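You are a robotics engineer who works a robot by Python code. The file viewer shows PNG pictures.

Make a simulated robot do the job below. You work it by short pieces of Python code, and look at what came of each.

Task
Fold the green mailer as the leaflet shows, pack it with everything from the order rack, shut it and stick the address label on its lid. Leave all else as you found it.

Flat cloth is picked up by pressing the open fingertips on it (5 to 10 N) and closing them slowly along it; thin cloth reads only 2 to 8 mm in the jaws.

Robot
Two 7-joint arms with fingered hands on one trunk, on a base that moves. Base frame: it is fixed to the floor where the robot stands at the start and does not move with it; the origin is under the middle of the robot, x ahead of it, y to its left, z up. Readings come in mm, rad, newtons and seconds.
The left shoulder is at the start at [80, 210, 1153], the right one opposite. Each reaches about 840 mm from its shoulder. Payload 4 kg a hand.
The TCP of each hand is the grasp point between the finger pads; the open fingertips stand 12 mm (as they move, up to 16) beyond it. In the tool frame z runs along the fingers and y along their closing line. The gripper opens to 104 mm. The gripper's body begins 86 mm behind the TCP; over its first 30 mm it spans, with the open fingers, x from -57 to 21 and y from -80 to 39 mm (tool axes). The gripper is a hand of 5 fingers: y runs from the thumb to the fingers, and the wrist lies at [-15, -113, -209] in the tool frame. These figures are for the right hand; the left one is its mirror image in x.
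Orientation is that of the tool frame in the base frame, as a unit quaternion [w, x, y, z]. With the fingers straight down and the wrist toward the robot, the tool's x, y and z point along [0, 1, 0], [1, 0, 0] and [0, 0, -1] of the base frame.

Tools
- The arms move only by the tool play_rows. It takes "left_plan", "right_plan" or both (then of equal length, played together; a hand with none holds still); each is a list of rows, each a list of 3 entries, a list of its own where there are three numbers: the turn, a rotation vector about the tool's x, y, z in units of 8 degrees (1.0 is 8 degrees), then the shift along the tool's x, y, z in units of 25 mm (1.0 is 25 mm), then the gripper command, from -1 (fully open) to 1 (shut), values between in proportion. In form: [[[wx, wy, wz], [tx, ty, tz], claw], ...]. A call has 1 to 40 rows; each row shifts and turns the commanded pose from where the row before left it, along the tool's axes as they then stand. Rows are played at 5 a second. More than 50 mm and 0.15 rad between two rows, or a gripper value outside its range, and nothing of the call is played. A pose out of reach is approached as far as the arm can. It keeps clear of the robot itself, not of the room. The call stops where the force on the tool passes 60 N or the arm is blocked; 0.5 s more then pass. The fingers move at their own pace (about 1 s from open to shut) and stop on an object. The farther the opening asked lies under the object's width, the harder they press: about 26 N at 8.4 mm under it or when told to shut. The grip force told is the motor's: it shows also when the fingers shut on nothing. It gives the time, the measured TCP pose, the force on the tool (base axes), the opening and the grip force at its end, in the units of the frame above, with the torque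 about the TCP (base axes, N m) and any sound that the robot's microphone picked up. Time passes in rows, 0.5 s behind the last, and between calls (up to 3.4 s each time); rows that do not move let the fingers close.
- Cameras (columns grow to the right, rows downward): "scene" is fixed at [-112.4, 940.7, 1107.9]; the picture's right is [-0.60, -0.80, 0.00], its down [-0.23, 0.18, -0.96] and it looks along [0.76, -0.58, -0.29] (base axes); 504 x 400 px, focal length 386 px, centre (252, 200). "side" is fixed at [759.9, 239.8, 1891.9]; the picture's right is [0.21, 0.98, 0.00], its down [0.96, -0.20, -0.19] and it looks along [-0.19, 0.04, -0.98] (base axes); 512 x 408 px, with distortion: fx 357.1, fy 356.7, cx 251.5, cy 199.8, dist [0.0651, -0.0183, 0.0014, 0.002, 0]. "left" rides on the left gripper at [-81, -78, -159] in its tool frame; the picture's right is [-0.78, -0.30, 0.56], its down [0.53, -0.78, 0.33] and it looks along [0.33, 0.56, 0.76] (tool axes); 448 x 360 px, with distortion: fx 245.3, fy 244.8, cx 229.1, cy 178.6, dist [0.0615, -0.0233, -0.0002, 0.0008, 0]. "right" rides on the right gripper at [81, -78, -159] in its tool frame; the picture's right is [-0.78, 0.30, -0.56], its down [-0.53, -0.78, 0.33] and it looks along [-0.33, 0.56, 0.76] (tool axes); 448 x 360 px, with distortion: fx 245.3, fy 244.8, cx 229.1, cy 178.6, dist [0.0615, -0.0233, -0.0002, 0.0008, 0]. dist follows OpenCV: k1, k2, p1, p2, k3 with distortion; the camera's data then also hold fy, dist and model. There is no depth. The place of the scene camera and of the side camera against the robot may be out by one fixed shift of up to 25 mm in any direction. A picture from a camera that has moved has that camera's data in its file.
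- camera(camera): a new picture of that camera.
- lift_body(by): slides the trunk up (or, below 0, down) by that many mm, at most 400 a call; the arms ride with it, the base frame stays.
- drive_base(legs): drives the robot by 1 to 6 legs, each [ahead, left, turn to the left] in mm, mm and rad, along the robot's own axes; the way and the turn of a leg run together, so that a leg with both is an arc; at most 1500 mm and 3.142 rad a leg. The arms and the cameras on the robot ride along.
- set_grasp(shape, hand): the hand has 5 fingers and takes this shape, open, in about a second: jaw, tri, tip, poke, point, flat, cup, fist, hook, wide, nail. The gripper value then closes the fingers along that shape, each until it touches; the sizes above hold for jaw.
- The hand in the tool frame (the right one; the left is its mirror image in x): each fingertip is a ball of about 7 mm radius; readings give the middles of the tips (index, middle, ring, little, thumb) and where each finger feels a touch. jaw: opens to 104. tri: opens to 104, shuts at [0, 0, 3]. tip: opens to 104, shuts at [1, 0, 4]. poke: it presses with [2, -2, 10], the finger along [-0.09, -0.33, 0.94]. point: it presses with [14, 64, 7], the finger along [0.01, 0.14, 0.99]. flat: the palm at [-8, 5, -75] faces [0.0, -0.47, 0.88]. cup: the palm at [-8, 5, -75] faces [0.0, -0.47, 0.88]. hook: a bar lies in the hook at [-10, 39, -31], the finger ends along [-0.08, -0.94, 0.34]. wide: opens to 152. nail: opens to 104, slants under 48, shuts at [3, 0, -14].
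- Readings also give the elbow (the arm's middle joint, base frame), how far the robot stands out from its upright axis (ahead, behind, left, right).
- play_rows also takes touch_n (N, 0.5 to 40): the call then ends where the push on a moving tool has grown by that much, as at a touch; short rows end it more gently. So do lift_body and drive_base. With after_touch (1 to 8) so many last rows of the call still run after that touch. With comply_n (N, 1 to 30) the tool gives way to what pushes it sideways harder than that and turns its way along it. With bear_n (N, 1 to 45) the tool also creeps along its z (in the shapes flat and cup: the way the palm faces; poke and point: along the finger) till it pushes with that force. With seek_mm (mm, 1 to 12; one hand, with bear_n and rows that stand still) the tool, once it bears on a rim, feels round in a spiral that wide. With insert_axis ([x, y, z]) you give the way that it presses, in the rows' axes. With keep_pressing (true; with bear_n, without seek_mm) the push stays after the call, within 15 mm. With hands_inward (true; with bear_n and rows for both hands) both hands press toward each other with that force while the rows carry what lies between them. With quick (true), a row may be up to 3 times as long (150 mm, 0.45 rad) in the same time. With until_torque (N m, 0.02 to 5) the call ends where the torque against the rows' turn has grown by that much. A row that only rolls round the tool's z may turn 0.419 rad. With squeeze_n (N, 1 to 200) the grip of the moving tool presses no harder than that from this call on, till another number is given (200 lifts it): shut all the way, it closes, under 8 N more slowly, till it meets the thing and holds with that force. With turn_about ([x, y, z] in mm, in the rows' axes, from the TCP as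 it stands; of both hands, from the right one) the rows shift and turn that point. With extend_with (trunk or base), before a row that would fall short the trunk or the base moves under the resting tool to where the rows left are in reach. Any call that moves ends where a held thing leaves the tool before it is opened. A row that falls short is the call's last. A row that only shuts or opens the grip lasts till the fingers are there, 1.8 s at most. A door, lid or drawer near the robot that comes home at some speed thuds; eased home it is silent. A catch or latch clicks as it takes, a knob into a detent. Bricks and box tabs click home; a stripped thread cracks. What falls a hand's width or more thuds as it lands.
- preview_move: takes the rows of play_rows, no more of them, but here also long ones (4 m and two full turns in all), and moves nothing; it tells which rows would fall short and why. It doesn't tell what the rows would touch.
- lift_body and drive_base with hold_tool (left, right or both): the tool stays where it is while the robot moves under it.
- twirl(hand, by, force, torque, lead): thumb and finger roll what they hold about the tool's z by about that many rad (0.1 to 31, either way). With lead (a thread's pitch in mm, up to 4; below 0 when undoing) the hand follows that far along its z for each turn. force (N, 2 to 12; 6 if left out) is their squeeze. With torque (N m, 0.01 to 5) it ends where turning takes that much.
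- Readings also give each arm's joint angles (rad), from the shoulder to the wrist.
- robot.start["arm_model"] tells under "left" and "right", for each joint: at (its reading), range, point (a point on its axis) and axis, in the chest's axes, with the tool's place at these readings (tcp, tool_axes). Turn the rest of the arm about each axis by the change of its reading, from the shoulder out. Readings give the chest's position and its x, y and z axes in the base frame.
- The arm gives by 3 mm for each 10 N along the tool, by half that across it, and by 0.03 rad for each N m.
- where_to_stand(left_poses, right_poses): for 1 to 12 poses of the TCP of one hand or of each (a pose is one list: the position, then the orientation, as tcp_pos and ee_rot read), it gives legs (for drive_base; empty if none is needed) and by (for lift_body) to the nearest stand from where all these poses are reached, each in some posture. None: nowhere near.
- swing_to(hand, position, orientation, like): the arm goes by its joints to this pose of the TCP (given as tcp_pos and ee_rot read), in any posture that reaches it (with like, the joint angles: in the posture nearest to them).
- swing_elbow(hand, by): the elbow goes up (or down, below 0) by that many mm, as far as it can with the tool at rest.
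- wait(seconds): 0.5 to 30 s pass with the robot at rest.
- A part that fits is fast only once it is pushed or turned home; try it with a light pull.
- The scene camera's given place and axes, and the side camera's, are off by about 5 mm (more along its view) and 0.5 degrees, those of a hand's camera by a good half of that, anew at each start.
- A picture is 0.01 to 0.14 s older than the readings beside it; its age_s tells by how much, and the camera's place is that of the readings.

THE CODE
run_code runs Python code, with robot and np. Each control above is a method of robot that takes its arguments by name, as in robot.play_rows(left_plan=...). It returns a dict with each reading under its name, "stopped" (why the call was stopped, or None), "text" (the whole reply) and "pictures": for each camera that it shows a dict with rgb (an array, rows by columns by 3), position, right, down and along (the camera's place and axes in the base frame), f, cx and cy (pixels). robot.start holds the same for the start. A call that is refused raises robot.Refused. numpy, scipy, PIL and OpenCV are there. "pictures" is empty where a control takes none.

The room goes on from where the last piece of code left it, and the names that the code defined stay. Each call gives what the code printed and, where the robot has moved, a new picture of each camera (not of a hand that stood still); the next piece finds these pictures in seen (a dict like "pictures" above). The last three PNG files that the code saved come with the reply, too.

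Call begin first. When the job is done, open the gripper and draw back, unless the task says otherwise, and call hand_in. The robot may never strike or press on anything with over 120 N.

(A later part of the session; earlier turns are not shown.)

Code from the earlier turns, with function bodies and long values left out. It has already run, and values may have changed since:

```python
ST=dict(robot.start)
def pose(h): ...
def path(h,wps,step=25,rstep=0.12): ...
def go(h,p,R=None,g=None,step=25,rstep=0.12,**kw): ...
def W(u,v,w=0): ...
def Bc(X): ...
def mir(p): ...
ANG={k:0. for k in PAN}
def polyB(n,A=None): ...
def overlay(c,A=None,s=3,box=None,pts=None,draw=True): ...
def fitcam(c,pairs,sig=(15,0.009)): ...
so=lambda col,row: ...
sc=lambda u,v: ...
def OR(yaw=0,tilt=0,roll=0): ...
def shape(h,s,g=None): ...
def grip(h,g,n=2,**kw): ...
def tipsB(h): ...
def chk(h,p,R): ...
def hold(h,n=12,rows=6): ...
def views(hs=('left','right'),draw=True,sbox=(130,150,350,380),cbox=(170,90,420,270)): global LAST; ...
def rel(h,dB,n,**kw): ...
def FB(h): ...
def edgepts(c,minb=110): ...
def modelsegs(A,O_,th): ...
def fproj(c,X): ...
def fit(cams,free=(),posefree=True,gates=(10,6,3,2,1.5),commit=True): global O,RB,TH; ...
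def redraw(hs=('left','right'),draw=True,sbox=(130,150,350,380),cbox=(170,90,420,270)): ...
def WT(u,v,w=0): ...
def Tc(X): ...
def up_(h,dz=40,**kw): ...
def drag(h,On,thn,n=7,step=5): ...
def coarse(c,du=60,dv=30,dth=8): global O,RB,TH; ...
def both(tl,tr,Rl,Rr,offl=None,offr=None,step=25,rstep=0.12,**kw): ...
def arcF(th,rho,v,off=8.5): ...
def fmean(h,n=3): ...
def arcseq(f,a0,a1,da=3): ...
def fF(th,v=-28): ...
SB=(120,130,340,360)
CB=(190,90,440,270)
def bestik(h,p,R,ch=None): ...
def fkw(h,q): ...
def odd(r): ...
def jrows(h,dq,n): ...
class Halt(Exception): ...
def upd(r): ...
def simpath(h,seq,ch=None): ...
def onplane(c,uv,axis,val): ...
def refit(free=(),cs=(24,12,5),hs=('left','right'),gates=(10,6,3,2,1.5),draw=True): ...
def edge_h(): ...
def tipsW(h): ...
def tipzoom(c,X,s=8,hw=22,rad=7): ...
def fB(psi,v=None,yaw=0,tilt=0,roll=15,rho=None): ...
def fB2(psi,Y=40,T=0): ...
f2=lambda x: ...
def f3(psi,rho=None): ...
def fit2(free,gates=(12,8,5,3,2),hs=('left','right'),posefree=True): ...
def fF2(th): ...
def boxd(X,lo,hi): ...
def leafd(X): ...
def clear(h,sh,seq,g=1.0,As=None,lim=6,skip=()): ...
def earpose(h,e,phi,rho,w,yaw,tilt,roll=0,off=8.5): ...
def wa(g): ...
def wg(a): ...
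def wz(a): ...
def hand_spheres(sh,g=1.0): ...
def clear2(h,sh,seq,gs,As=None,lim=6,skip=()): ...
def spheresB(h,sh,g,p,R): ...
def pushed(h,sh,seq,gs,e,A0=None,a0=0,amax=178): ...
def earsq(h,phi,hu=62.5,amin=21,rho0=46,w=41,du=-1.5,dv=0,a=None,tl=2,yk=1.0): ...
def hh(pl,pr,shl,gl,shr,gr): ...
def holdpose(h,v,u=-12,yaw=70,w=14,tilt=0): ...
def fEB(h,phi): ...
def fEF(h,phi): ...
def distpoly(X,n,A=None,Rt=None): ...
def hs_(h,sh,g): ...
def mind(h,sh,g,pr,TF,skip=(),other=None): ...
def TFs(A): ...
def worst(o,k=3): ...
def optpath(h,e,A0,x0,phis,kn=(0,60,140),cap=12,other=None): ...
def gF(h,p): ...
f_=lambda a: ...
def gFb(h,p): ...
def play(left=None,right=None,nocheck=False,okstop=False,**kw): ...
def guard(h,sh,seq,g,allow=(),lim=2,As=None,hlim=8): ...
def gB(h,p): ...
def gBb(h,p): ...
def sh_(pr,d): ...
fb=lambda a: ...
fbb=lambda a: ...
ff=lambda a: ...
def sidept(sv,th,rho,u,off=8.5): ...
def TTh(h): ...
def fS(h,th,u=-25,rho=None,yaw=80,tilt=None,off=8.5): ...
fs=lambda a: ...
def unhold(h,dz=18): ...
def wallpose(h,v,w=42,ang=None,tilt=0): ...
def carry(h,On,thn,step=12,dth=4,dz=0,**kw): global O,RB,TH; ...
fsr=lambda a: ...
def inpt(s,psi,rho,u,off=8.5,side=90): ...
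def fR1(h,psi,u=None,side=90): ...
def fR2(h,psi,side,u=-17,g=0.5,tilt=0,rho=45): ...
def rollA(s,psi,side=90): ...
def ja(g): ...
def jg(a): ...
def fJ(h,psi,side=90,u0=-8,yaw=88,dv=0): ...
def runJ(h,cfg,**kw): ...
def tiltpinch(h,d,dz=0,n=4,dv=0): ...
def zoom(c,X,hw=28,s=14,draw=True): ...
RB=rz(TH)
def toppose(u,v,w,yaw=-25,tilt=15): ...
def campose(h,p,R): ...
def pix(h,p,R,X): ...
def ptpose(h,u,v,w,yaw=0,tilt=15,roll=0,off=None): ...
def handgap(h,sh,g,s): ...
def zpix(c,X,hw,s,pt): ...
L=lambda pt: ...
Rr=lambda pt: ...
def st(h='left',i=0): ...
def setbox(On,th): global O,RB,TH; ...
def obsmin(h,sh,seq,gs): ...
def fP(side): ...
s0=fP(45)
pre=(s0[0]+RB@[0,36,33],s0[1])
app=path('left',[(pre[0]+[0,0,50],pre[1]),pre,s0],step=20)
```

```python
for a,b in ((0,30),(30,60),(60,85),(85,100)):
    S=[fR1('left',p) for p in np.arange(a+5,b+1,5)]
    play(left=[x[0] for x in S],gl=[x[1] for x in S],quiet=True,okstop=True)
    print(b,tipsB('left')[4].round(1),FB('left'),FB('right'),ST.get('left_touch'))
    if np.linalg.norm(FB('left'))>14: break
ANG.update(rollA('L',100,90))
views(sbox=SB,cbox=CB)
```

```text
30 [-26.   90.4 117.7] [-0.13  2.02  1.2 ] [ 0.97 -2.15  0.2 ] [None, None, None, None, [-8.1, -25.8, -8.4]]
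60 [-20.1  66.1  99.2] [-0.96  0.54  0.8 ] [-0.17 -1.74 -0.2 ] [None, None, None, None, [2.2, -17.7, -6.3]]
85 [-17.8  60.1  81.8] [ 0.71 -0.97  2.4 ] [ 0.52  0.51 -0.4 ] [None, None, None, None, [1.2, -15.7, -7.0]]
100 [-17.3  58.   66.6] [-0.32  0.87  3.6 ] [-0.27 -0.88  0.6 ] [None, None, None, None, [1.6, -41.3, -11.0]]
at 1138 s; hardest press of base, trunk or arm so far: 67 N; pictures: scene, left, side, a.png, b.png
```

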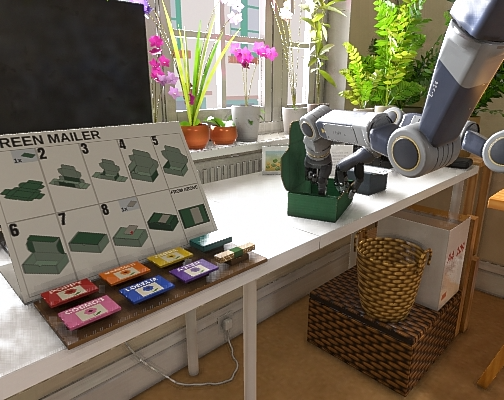

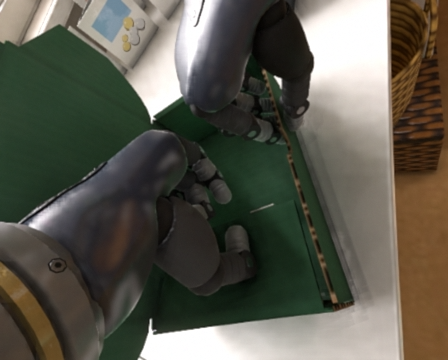

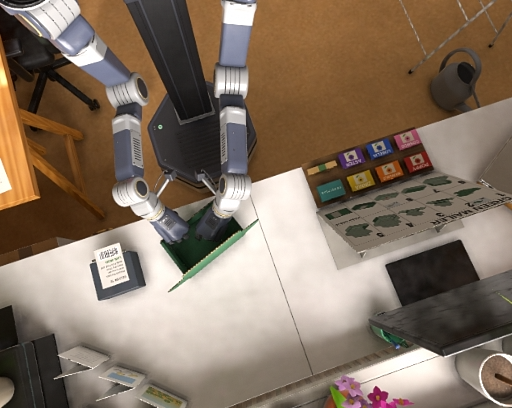

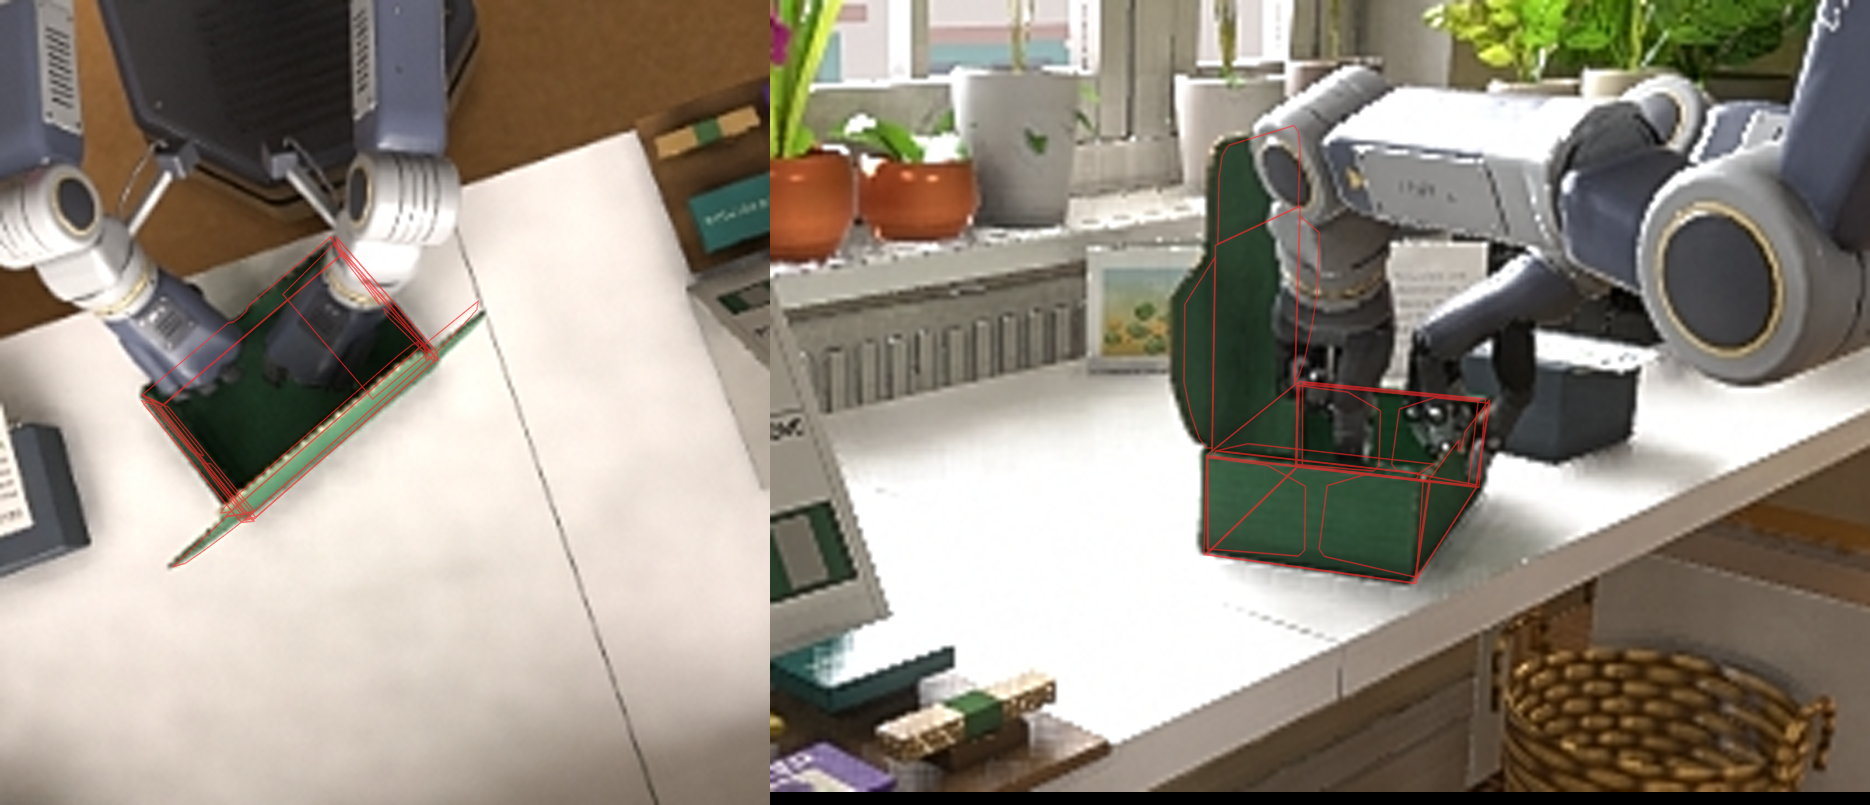

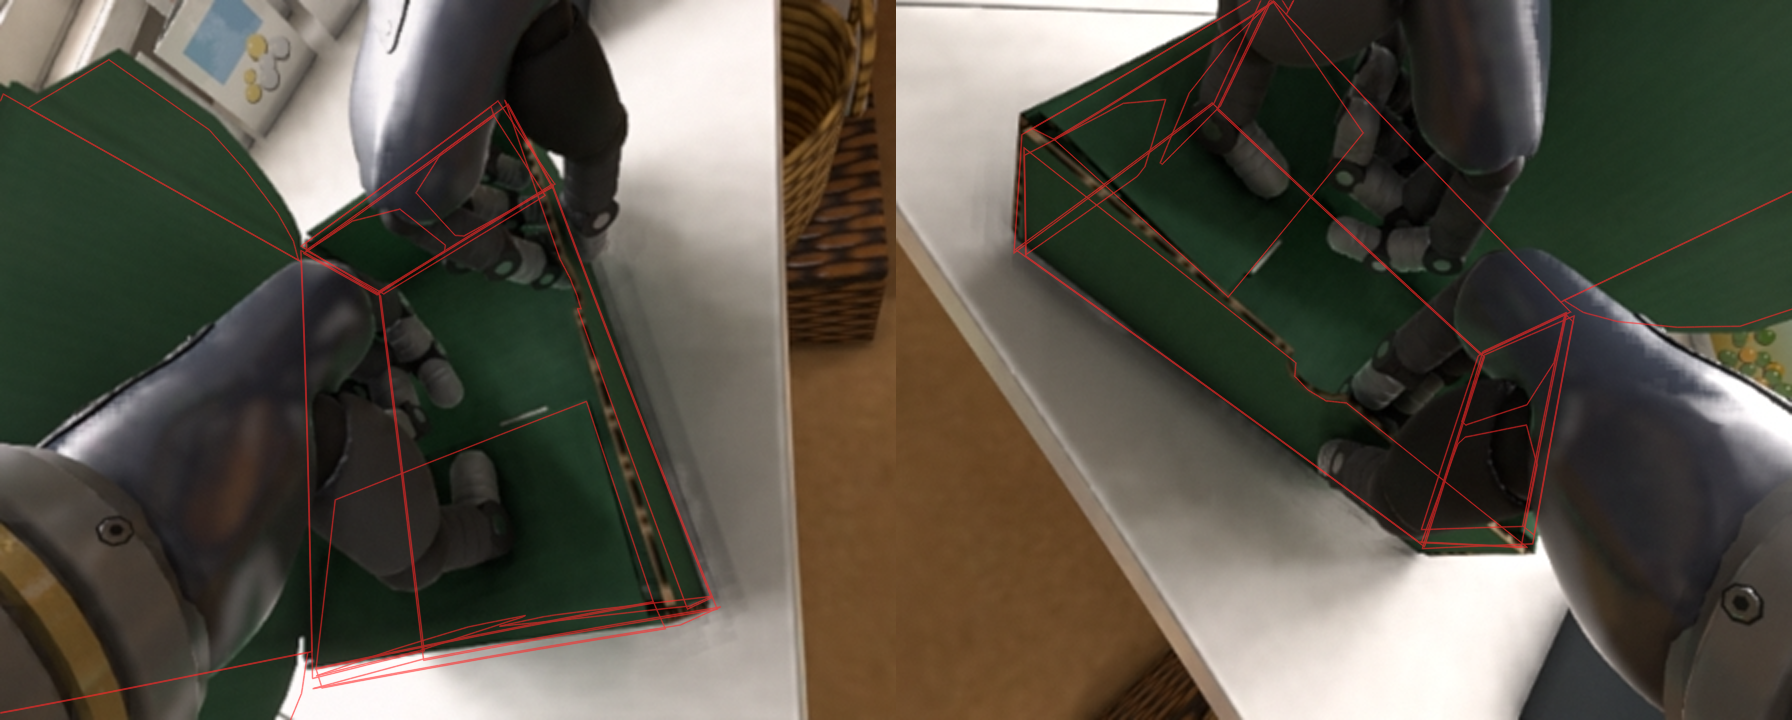

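```python
S=[fR1('left',p) for p in np.arange(95,59,-5)]
cf=[(np.interp(sd,[40,90],[48,60]),sd) for sd in np.arange(86,33,-4)]
S+=[(fR2('left',p,sd,u=-21,g=np.interp(sd,[60,90],[0.15,0.39]),tilt=np.interp(sd,[40,90],[8,1])),np.interp(sd,[60,90],[0.15,0.39])) for p,sd in cf]
As=[rollA('L',p,90) for p in np.arange(95,59,-5)]+[rollA('L',p,max(sd,45)) for p,sd in cf]
print(clear2('left','nail',[x[0] for x in S],[x[1] for x in S],As,lim=6))
play(left=[x[0] for x in S],gl=[float(x[1]) for x in S],quiet=True,okstop=True)
print(tipsB('left')[[0,4]].round(1),FB('left'),ST.get('left_touch'))
ANG.update(rollA('L',52,47))
views(sbox=SB,cbox=CB)
```

```text
{('thumb', 'inL'): (0.5, 0), ('thumbtip', 'inL'): (-0.4, 18), ('f1', 'inL'): (-6.1, 21), ('f2', 'inL'): (-4.9, 21), ('f3', 'inL'): (-0.0, 21)}
[[-11.4 119.9  93.1]
 [-22.  177.6  86.8]] [-0.16  0.32  1.6 ] [None, None, [25.8, -4.1, -31.5], None, None]
at 1143 s; hardest press of base, trunk or arm so far: 67 N; pictures: scene, left, side, a.png, b.png
```

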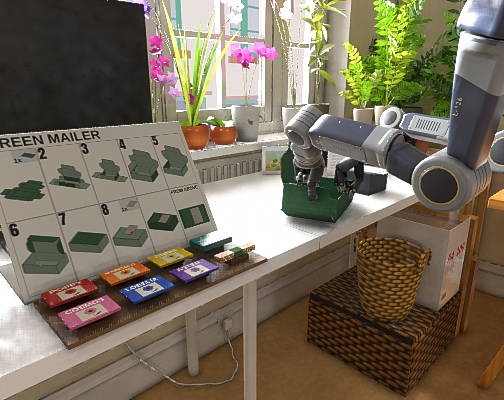

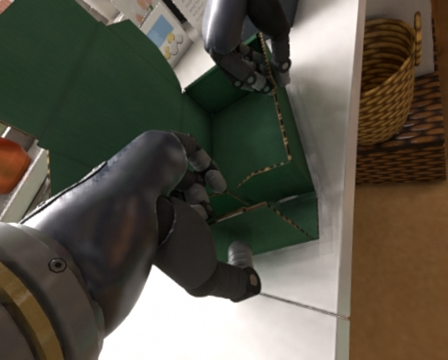

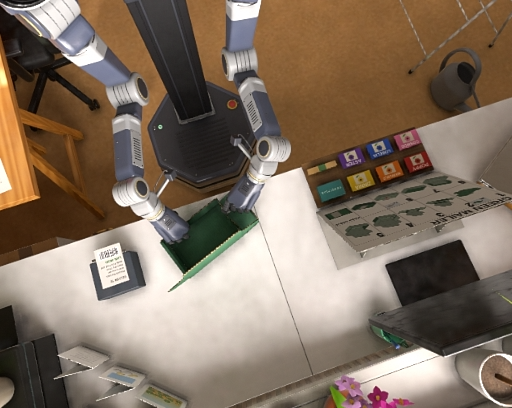

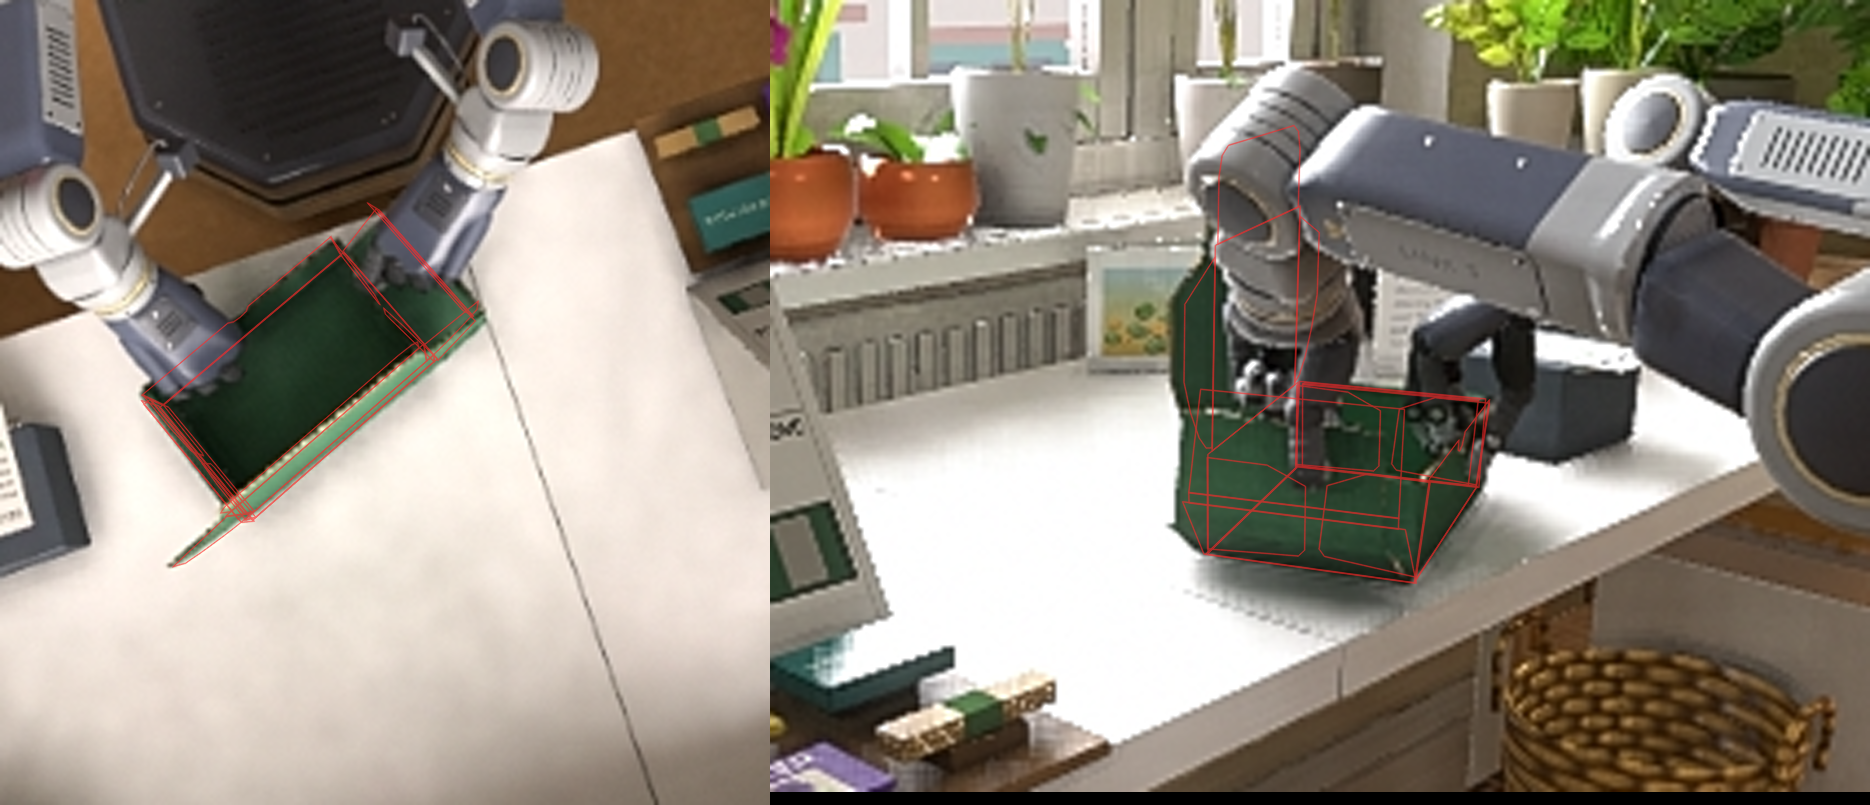

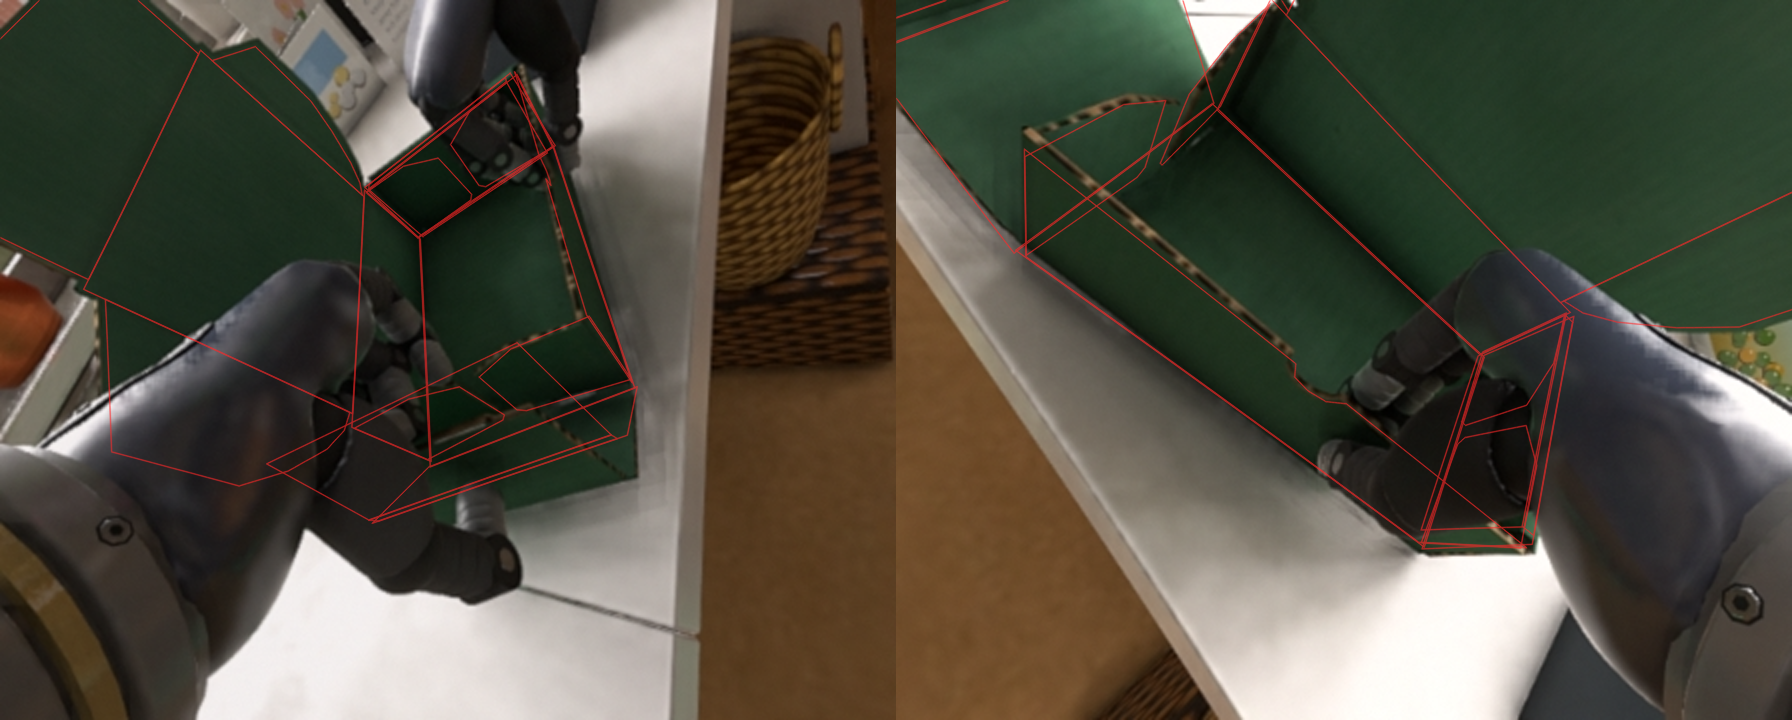

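```python
p,R=pose('left')
go('left',p+RB@[0,8,70],R,quiet=True,okstop=True,step=18)
p,R=pose('left');go('left',p+RB@[-20,45,0],R,quiet=True)
shape('left','jaw')
ANG.update(rollA('L',56,40))
refit(free=('front','back','sideL','rollL','inL'),gates=(14,10,6,3,2,1.5))
```

```text
fit [632.48 129.    26.98] {'front': 86.9, 'back': 87.2, 'sideL': 44.5, 'rollL': 24.1, 'inL': 27.7} rms 0.60 [562, 304, 451, 187]
T [-47.94 -91.64   0.  ] 26.983838576808225
at 1146 s; hardest press of base, trunk or arm so far: 67 N; pictures: scene, left, side, a.png, b.png
```

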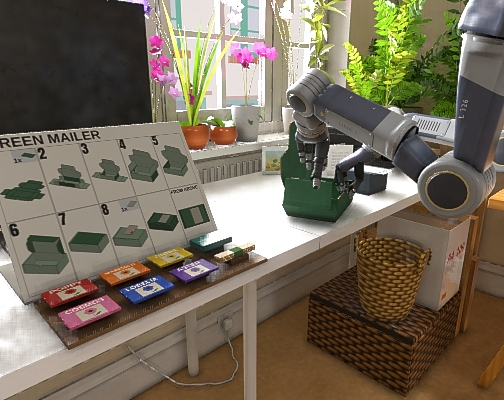

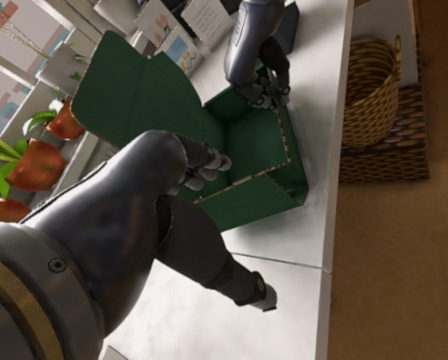

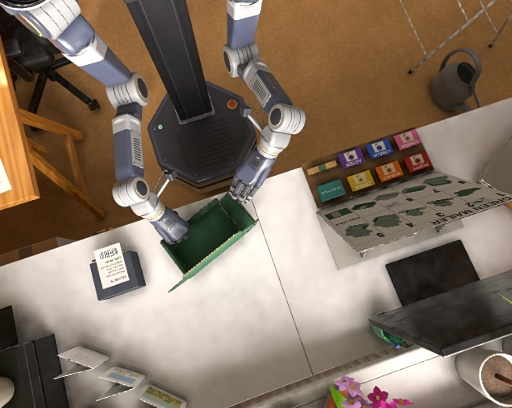

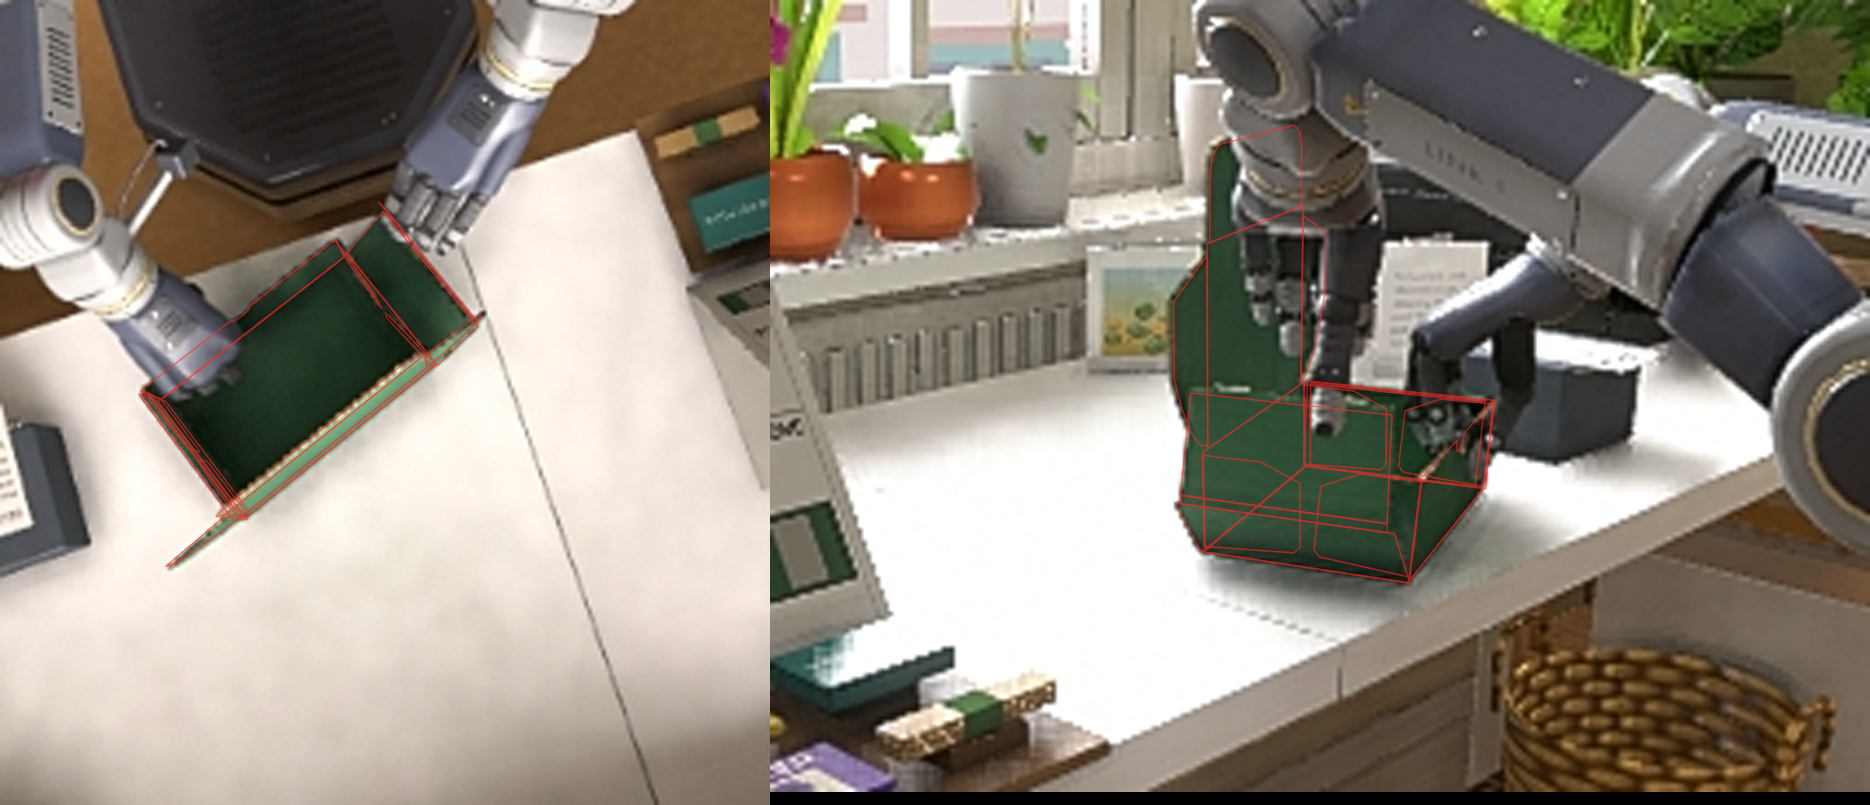

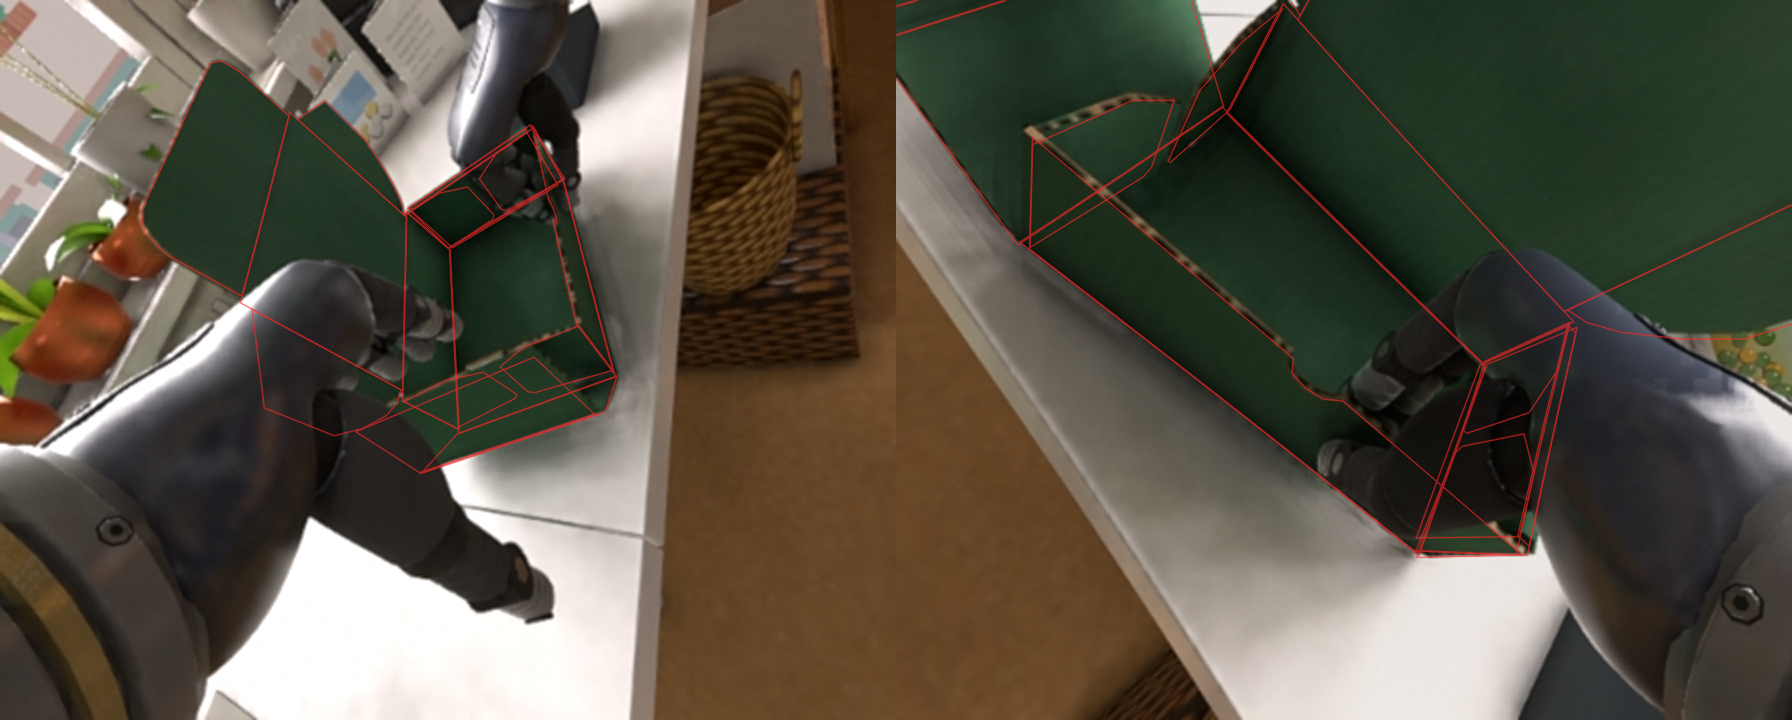

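```python
def fJ(h,psi,side=90,u0=-8,yaw=88,dv=0):
    s=h[0].upper();sv=1 if h=='left' else -1
    rho=np.interp(psi,[60,120,150,180],[42,38,38,41])
    Pf=inpt(s,psi,rho,u0,side=side)
    if side<90:
        P9=inpt(s,62,42,u0);d=P9-np.array([u0,sv*118,50.]);Pt=Pf-d
    else:
        Pt=np.array([u0,sv*np.interp(psi,[62,80],[118,115.8]),np.interp(psi,[62,120,150,180],[50,44,35,25])])
    d=Pf-Pt;a=np.hypot(d[1],d[2])/2;tilt=np.degrees(np.arctan2(d[2],-sv*d[1]))
    R=OR(-sv*yaw,tilt)
    return (W(*((Pf+Pt)/2+[0,dv,0]))-R@[0,0,3.5],R),jg(a)
cA=[(np.interp(sd,[38,45,90],[47,52,62]),sd) for sd in np.arange(38,89,5)]
cB=[(p,90) for p in np.arange(62,181,5.9)]
S=[fJ('left',*c) for c in cA+cB];seq=[x[0] for x in S];gs=[x[1] for x in S]
As=[rollA('L',max(p,52),max(sd,44.5)) for p,sd in cA+cB]
print(clear2('left','jaw',seq,gs,As,lim=8));print(min(handgap('left','jaw',g,s) for s,g in zip(seq,gs)));print(obsmin('left','jaw',seq,gs))
s0=seq[0];print(Bc(s0[0]),gs[0])
pre=(s0[0]+RB@[0,25,12],s0[1])
app=path('left',[(pre[0]+RB@[0,10,55],pre[1]),pre,s0],step=20)
print(clear2('left','jaw',app,[gs[0]]*len(app),lim=8),obsmin('left','jaw',app,[gs[0]]*len(app)))
print(simpath('left',app+seq))
```

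```text
{('tip0', 'inL'): (-0.6, 9), ('tip1', 'inL'): (-0.7, 21), ('tip2', 'inL'): (-1.1, 31), ('f0', 'inL'): (7.1, 2), ('f1', 'inL'): (7.7, 2), ('thumbtip', 'sideL'): (0.3, 23), ('thumbtip', 'earFL'): (7.1, 26), ('tip3', 'inL'): (-1.3, 31), ('thumb', 'sideL'): (6.6, 30), ('tip0', 'earFL'): (-0.6, 31), ('tip1', 'earBL'): (-2.7, 31), ('tip2', 'earBL'): (-2.5, 31), ('tip3', 'earBL'): (-1.6, 31), ('tip1', 'earFL'): (3.3, 31), ('tip0', 'sideL'): (6.0, 31), ('tip1', 'sideL'): (5.4, 31), ('tip2', 'sideL'): (4.9, 31), ('tip3', 'sideL'): (4.7, 31), ('thumbtip', 'inL'): (6.3, 31)}
(63.9, 'f0', 'f0')
{'table': (16, 'tip0'), 'label': (253, 'f0'), 'rack': (36, 'wrist'), 'leaflet': (129, 'wrist')}
[ -8.09 198.77  67.02] -0.024181192477698676
{} {'table': (34, 'thumbtip'), 'label': (361, 'f0'), 'rack': (36, 'wrist'), 'leaflet': (136, 'cuff')}
(np.float64(-1.1945838398974051), np.float64(0.3443251321943892), np.float64(0.21037049844698552), array([-0.42,  0.54,  0.33,  1.  ,  0.39, -1.23, -1.15]))
at 1146 s; hardest press of base, trunk or arm so far: 67 N; pictures: none, as the robot has not moved
```

```python
grip('left',float(gs[0]),3)
guard('left','jaw',app,gs[0],lim=3)
play(left=app,quiet=True);print(FB('left'))
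runJ('left',cA[1:]+[(62,90)])
ANG.update(rollA('L',62,90))
refit(free=('front','back'))
```

```text
clear left {}
  hands (145.2, 'f0', 'cam', 0)
[-0.31  0.72  0.  ]
(62, 90) [[6.2, 70.6, 98.6], [-6.1, 119.2, 51.1]] [-0.21  1.57  0.2 ] 0.0 [None, [7.3, 33.2, 12.7], None, None, [0.2, -29.1, 8.1]] [-0.6 -2.5  0.7]
fit [632.83 139.43  24.33] {'front': 77.9, 'back': 89.2} rms 0.69 [429, 265, 254, 167]
T [-46.33 -81.33   0.  ] 24.32996982217129
at 1153 s; hardest press of base, trunk or arm so far: 67 N; pictures: scene, left, side, a.png, b.png
```

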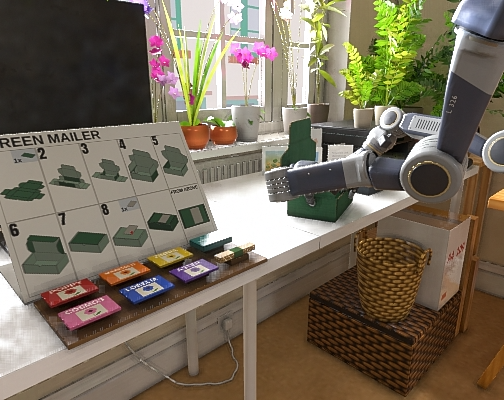

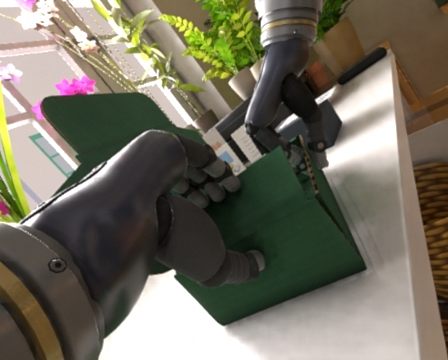

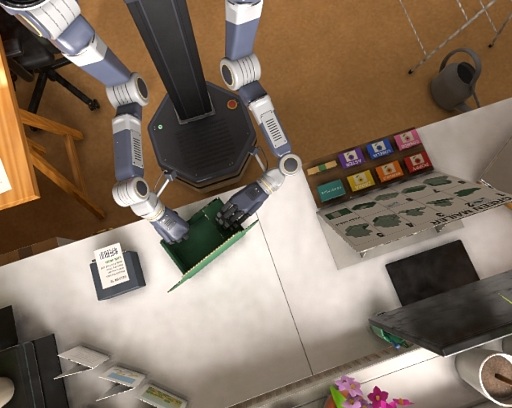

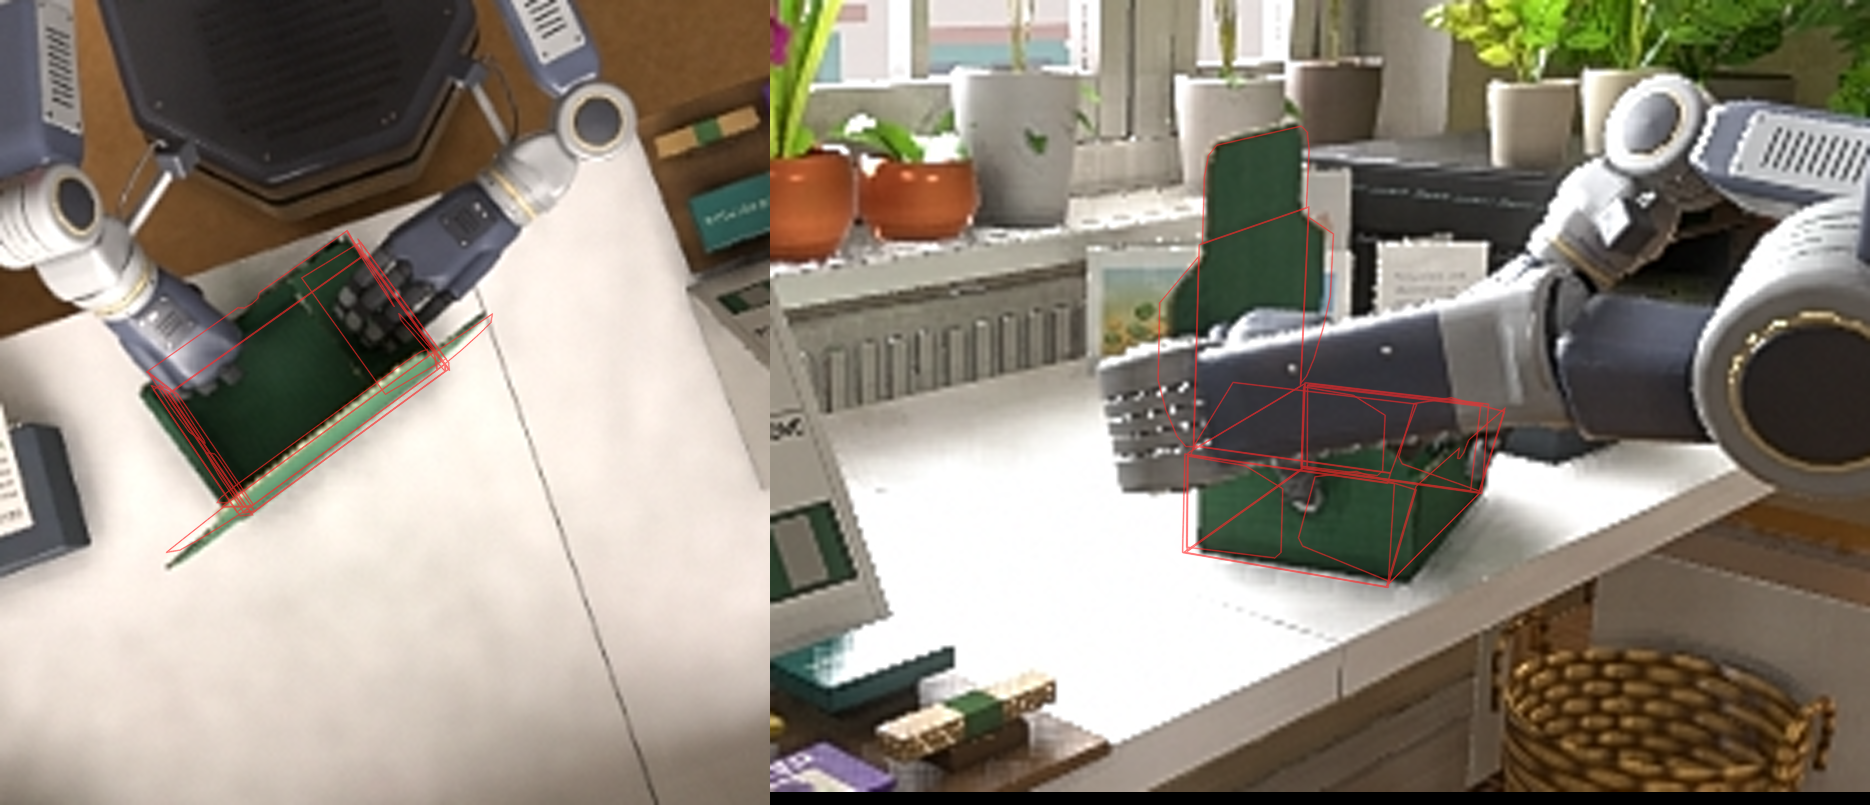

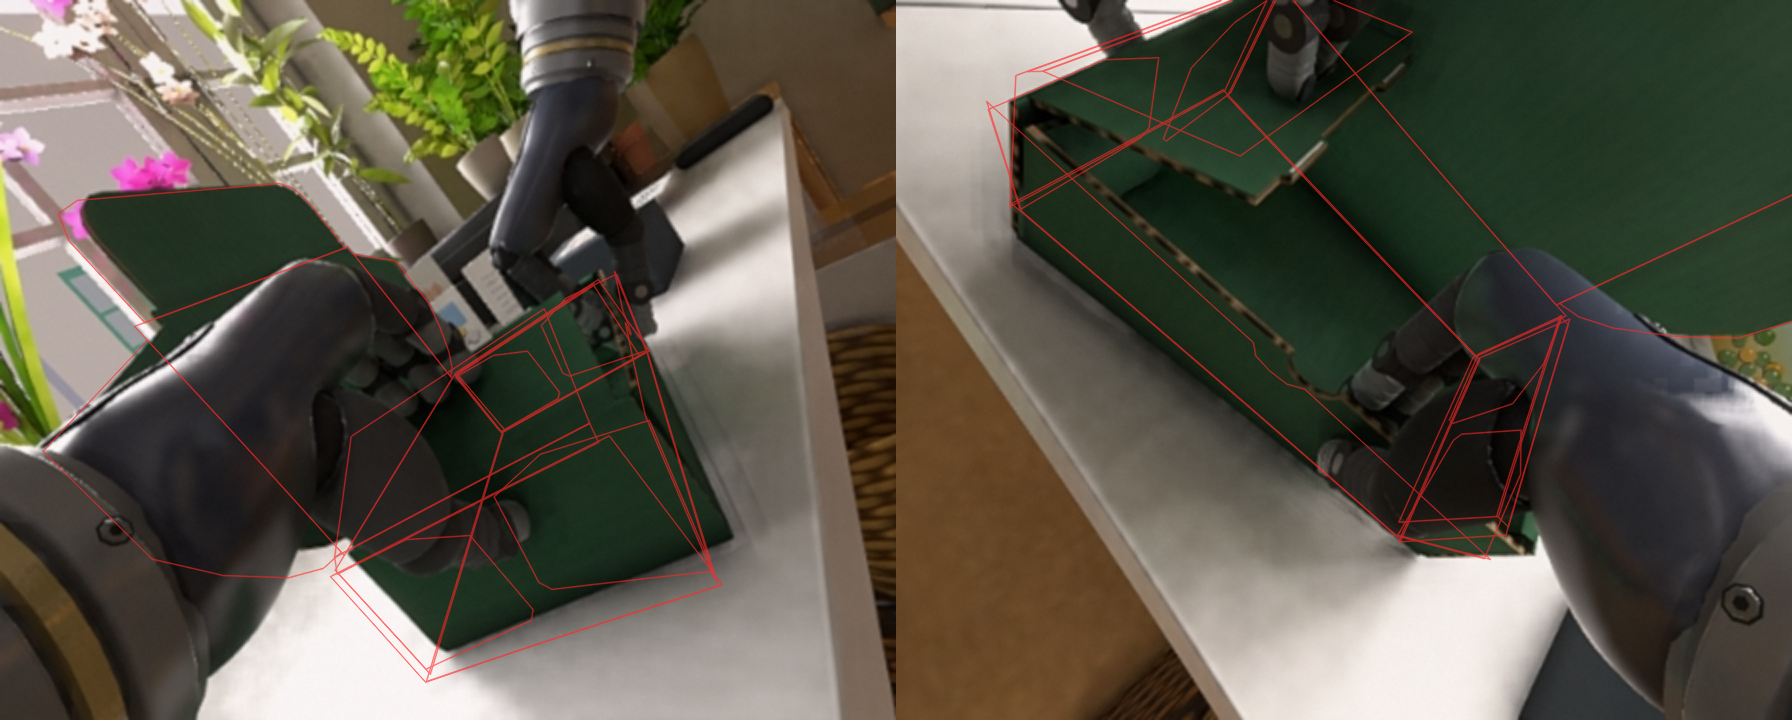

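```python
setbox([632.48,129.0,734.4],26.98);ANG.update(front=86.9,back=87.2)
fit(list(LAST.values()),(),gates=(4,3,2,1.5));redraw(('left','right'),sbox=SB,cbox=CB,draw=True)
print(tipsB('left').round(1))
```

```text
fit [632.77 128.62  26.55] {} rms 0.68 [501, 293, 262, 121]
[[-11.2  70.4  98.4]
 [  5.6  71.1  98.6]
 [ 21.3  73.3 101.8]
 [ 37.6  81.6 111. ]
 [ -7.1 119.7  51.1]]
at 1153 s; hardest press of base, trunk or arm so far: 67 N; pictures: a.png, b.png
```

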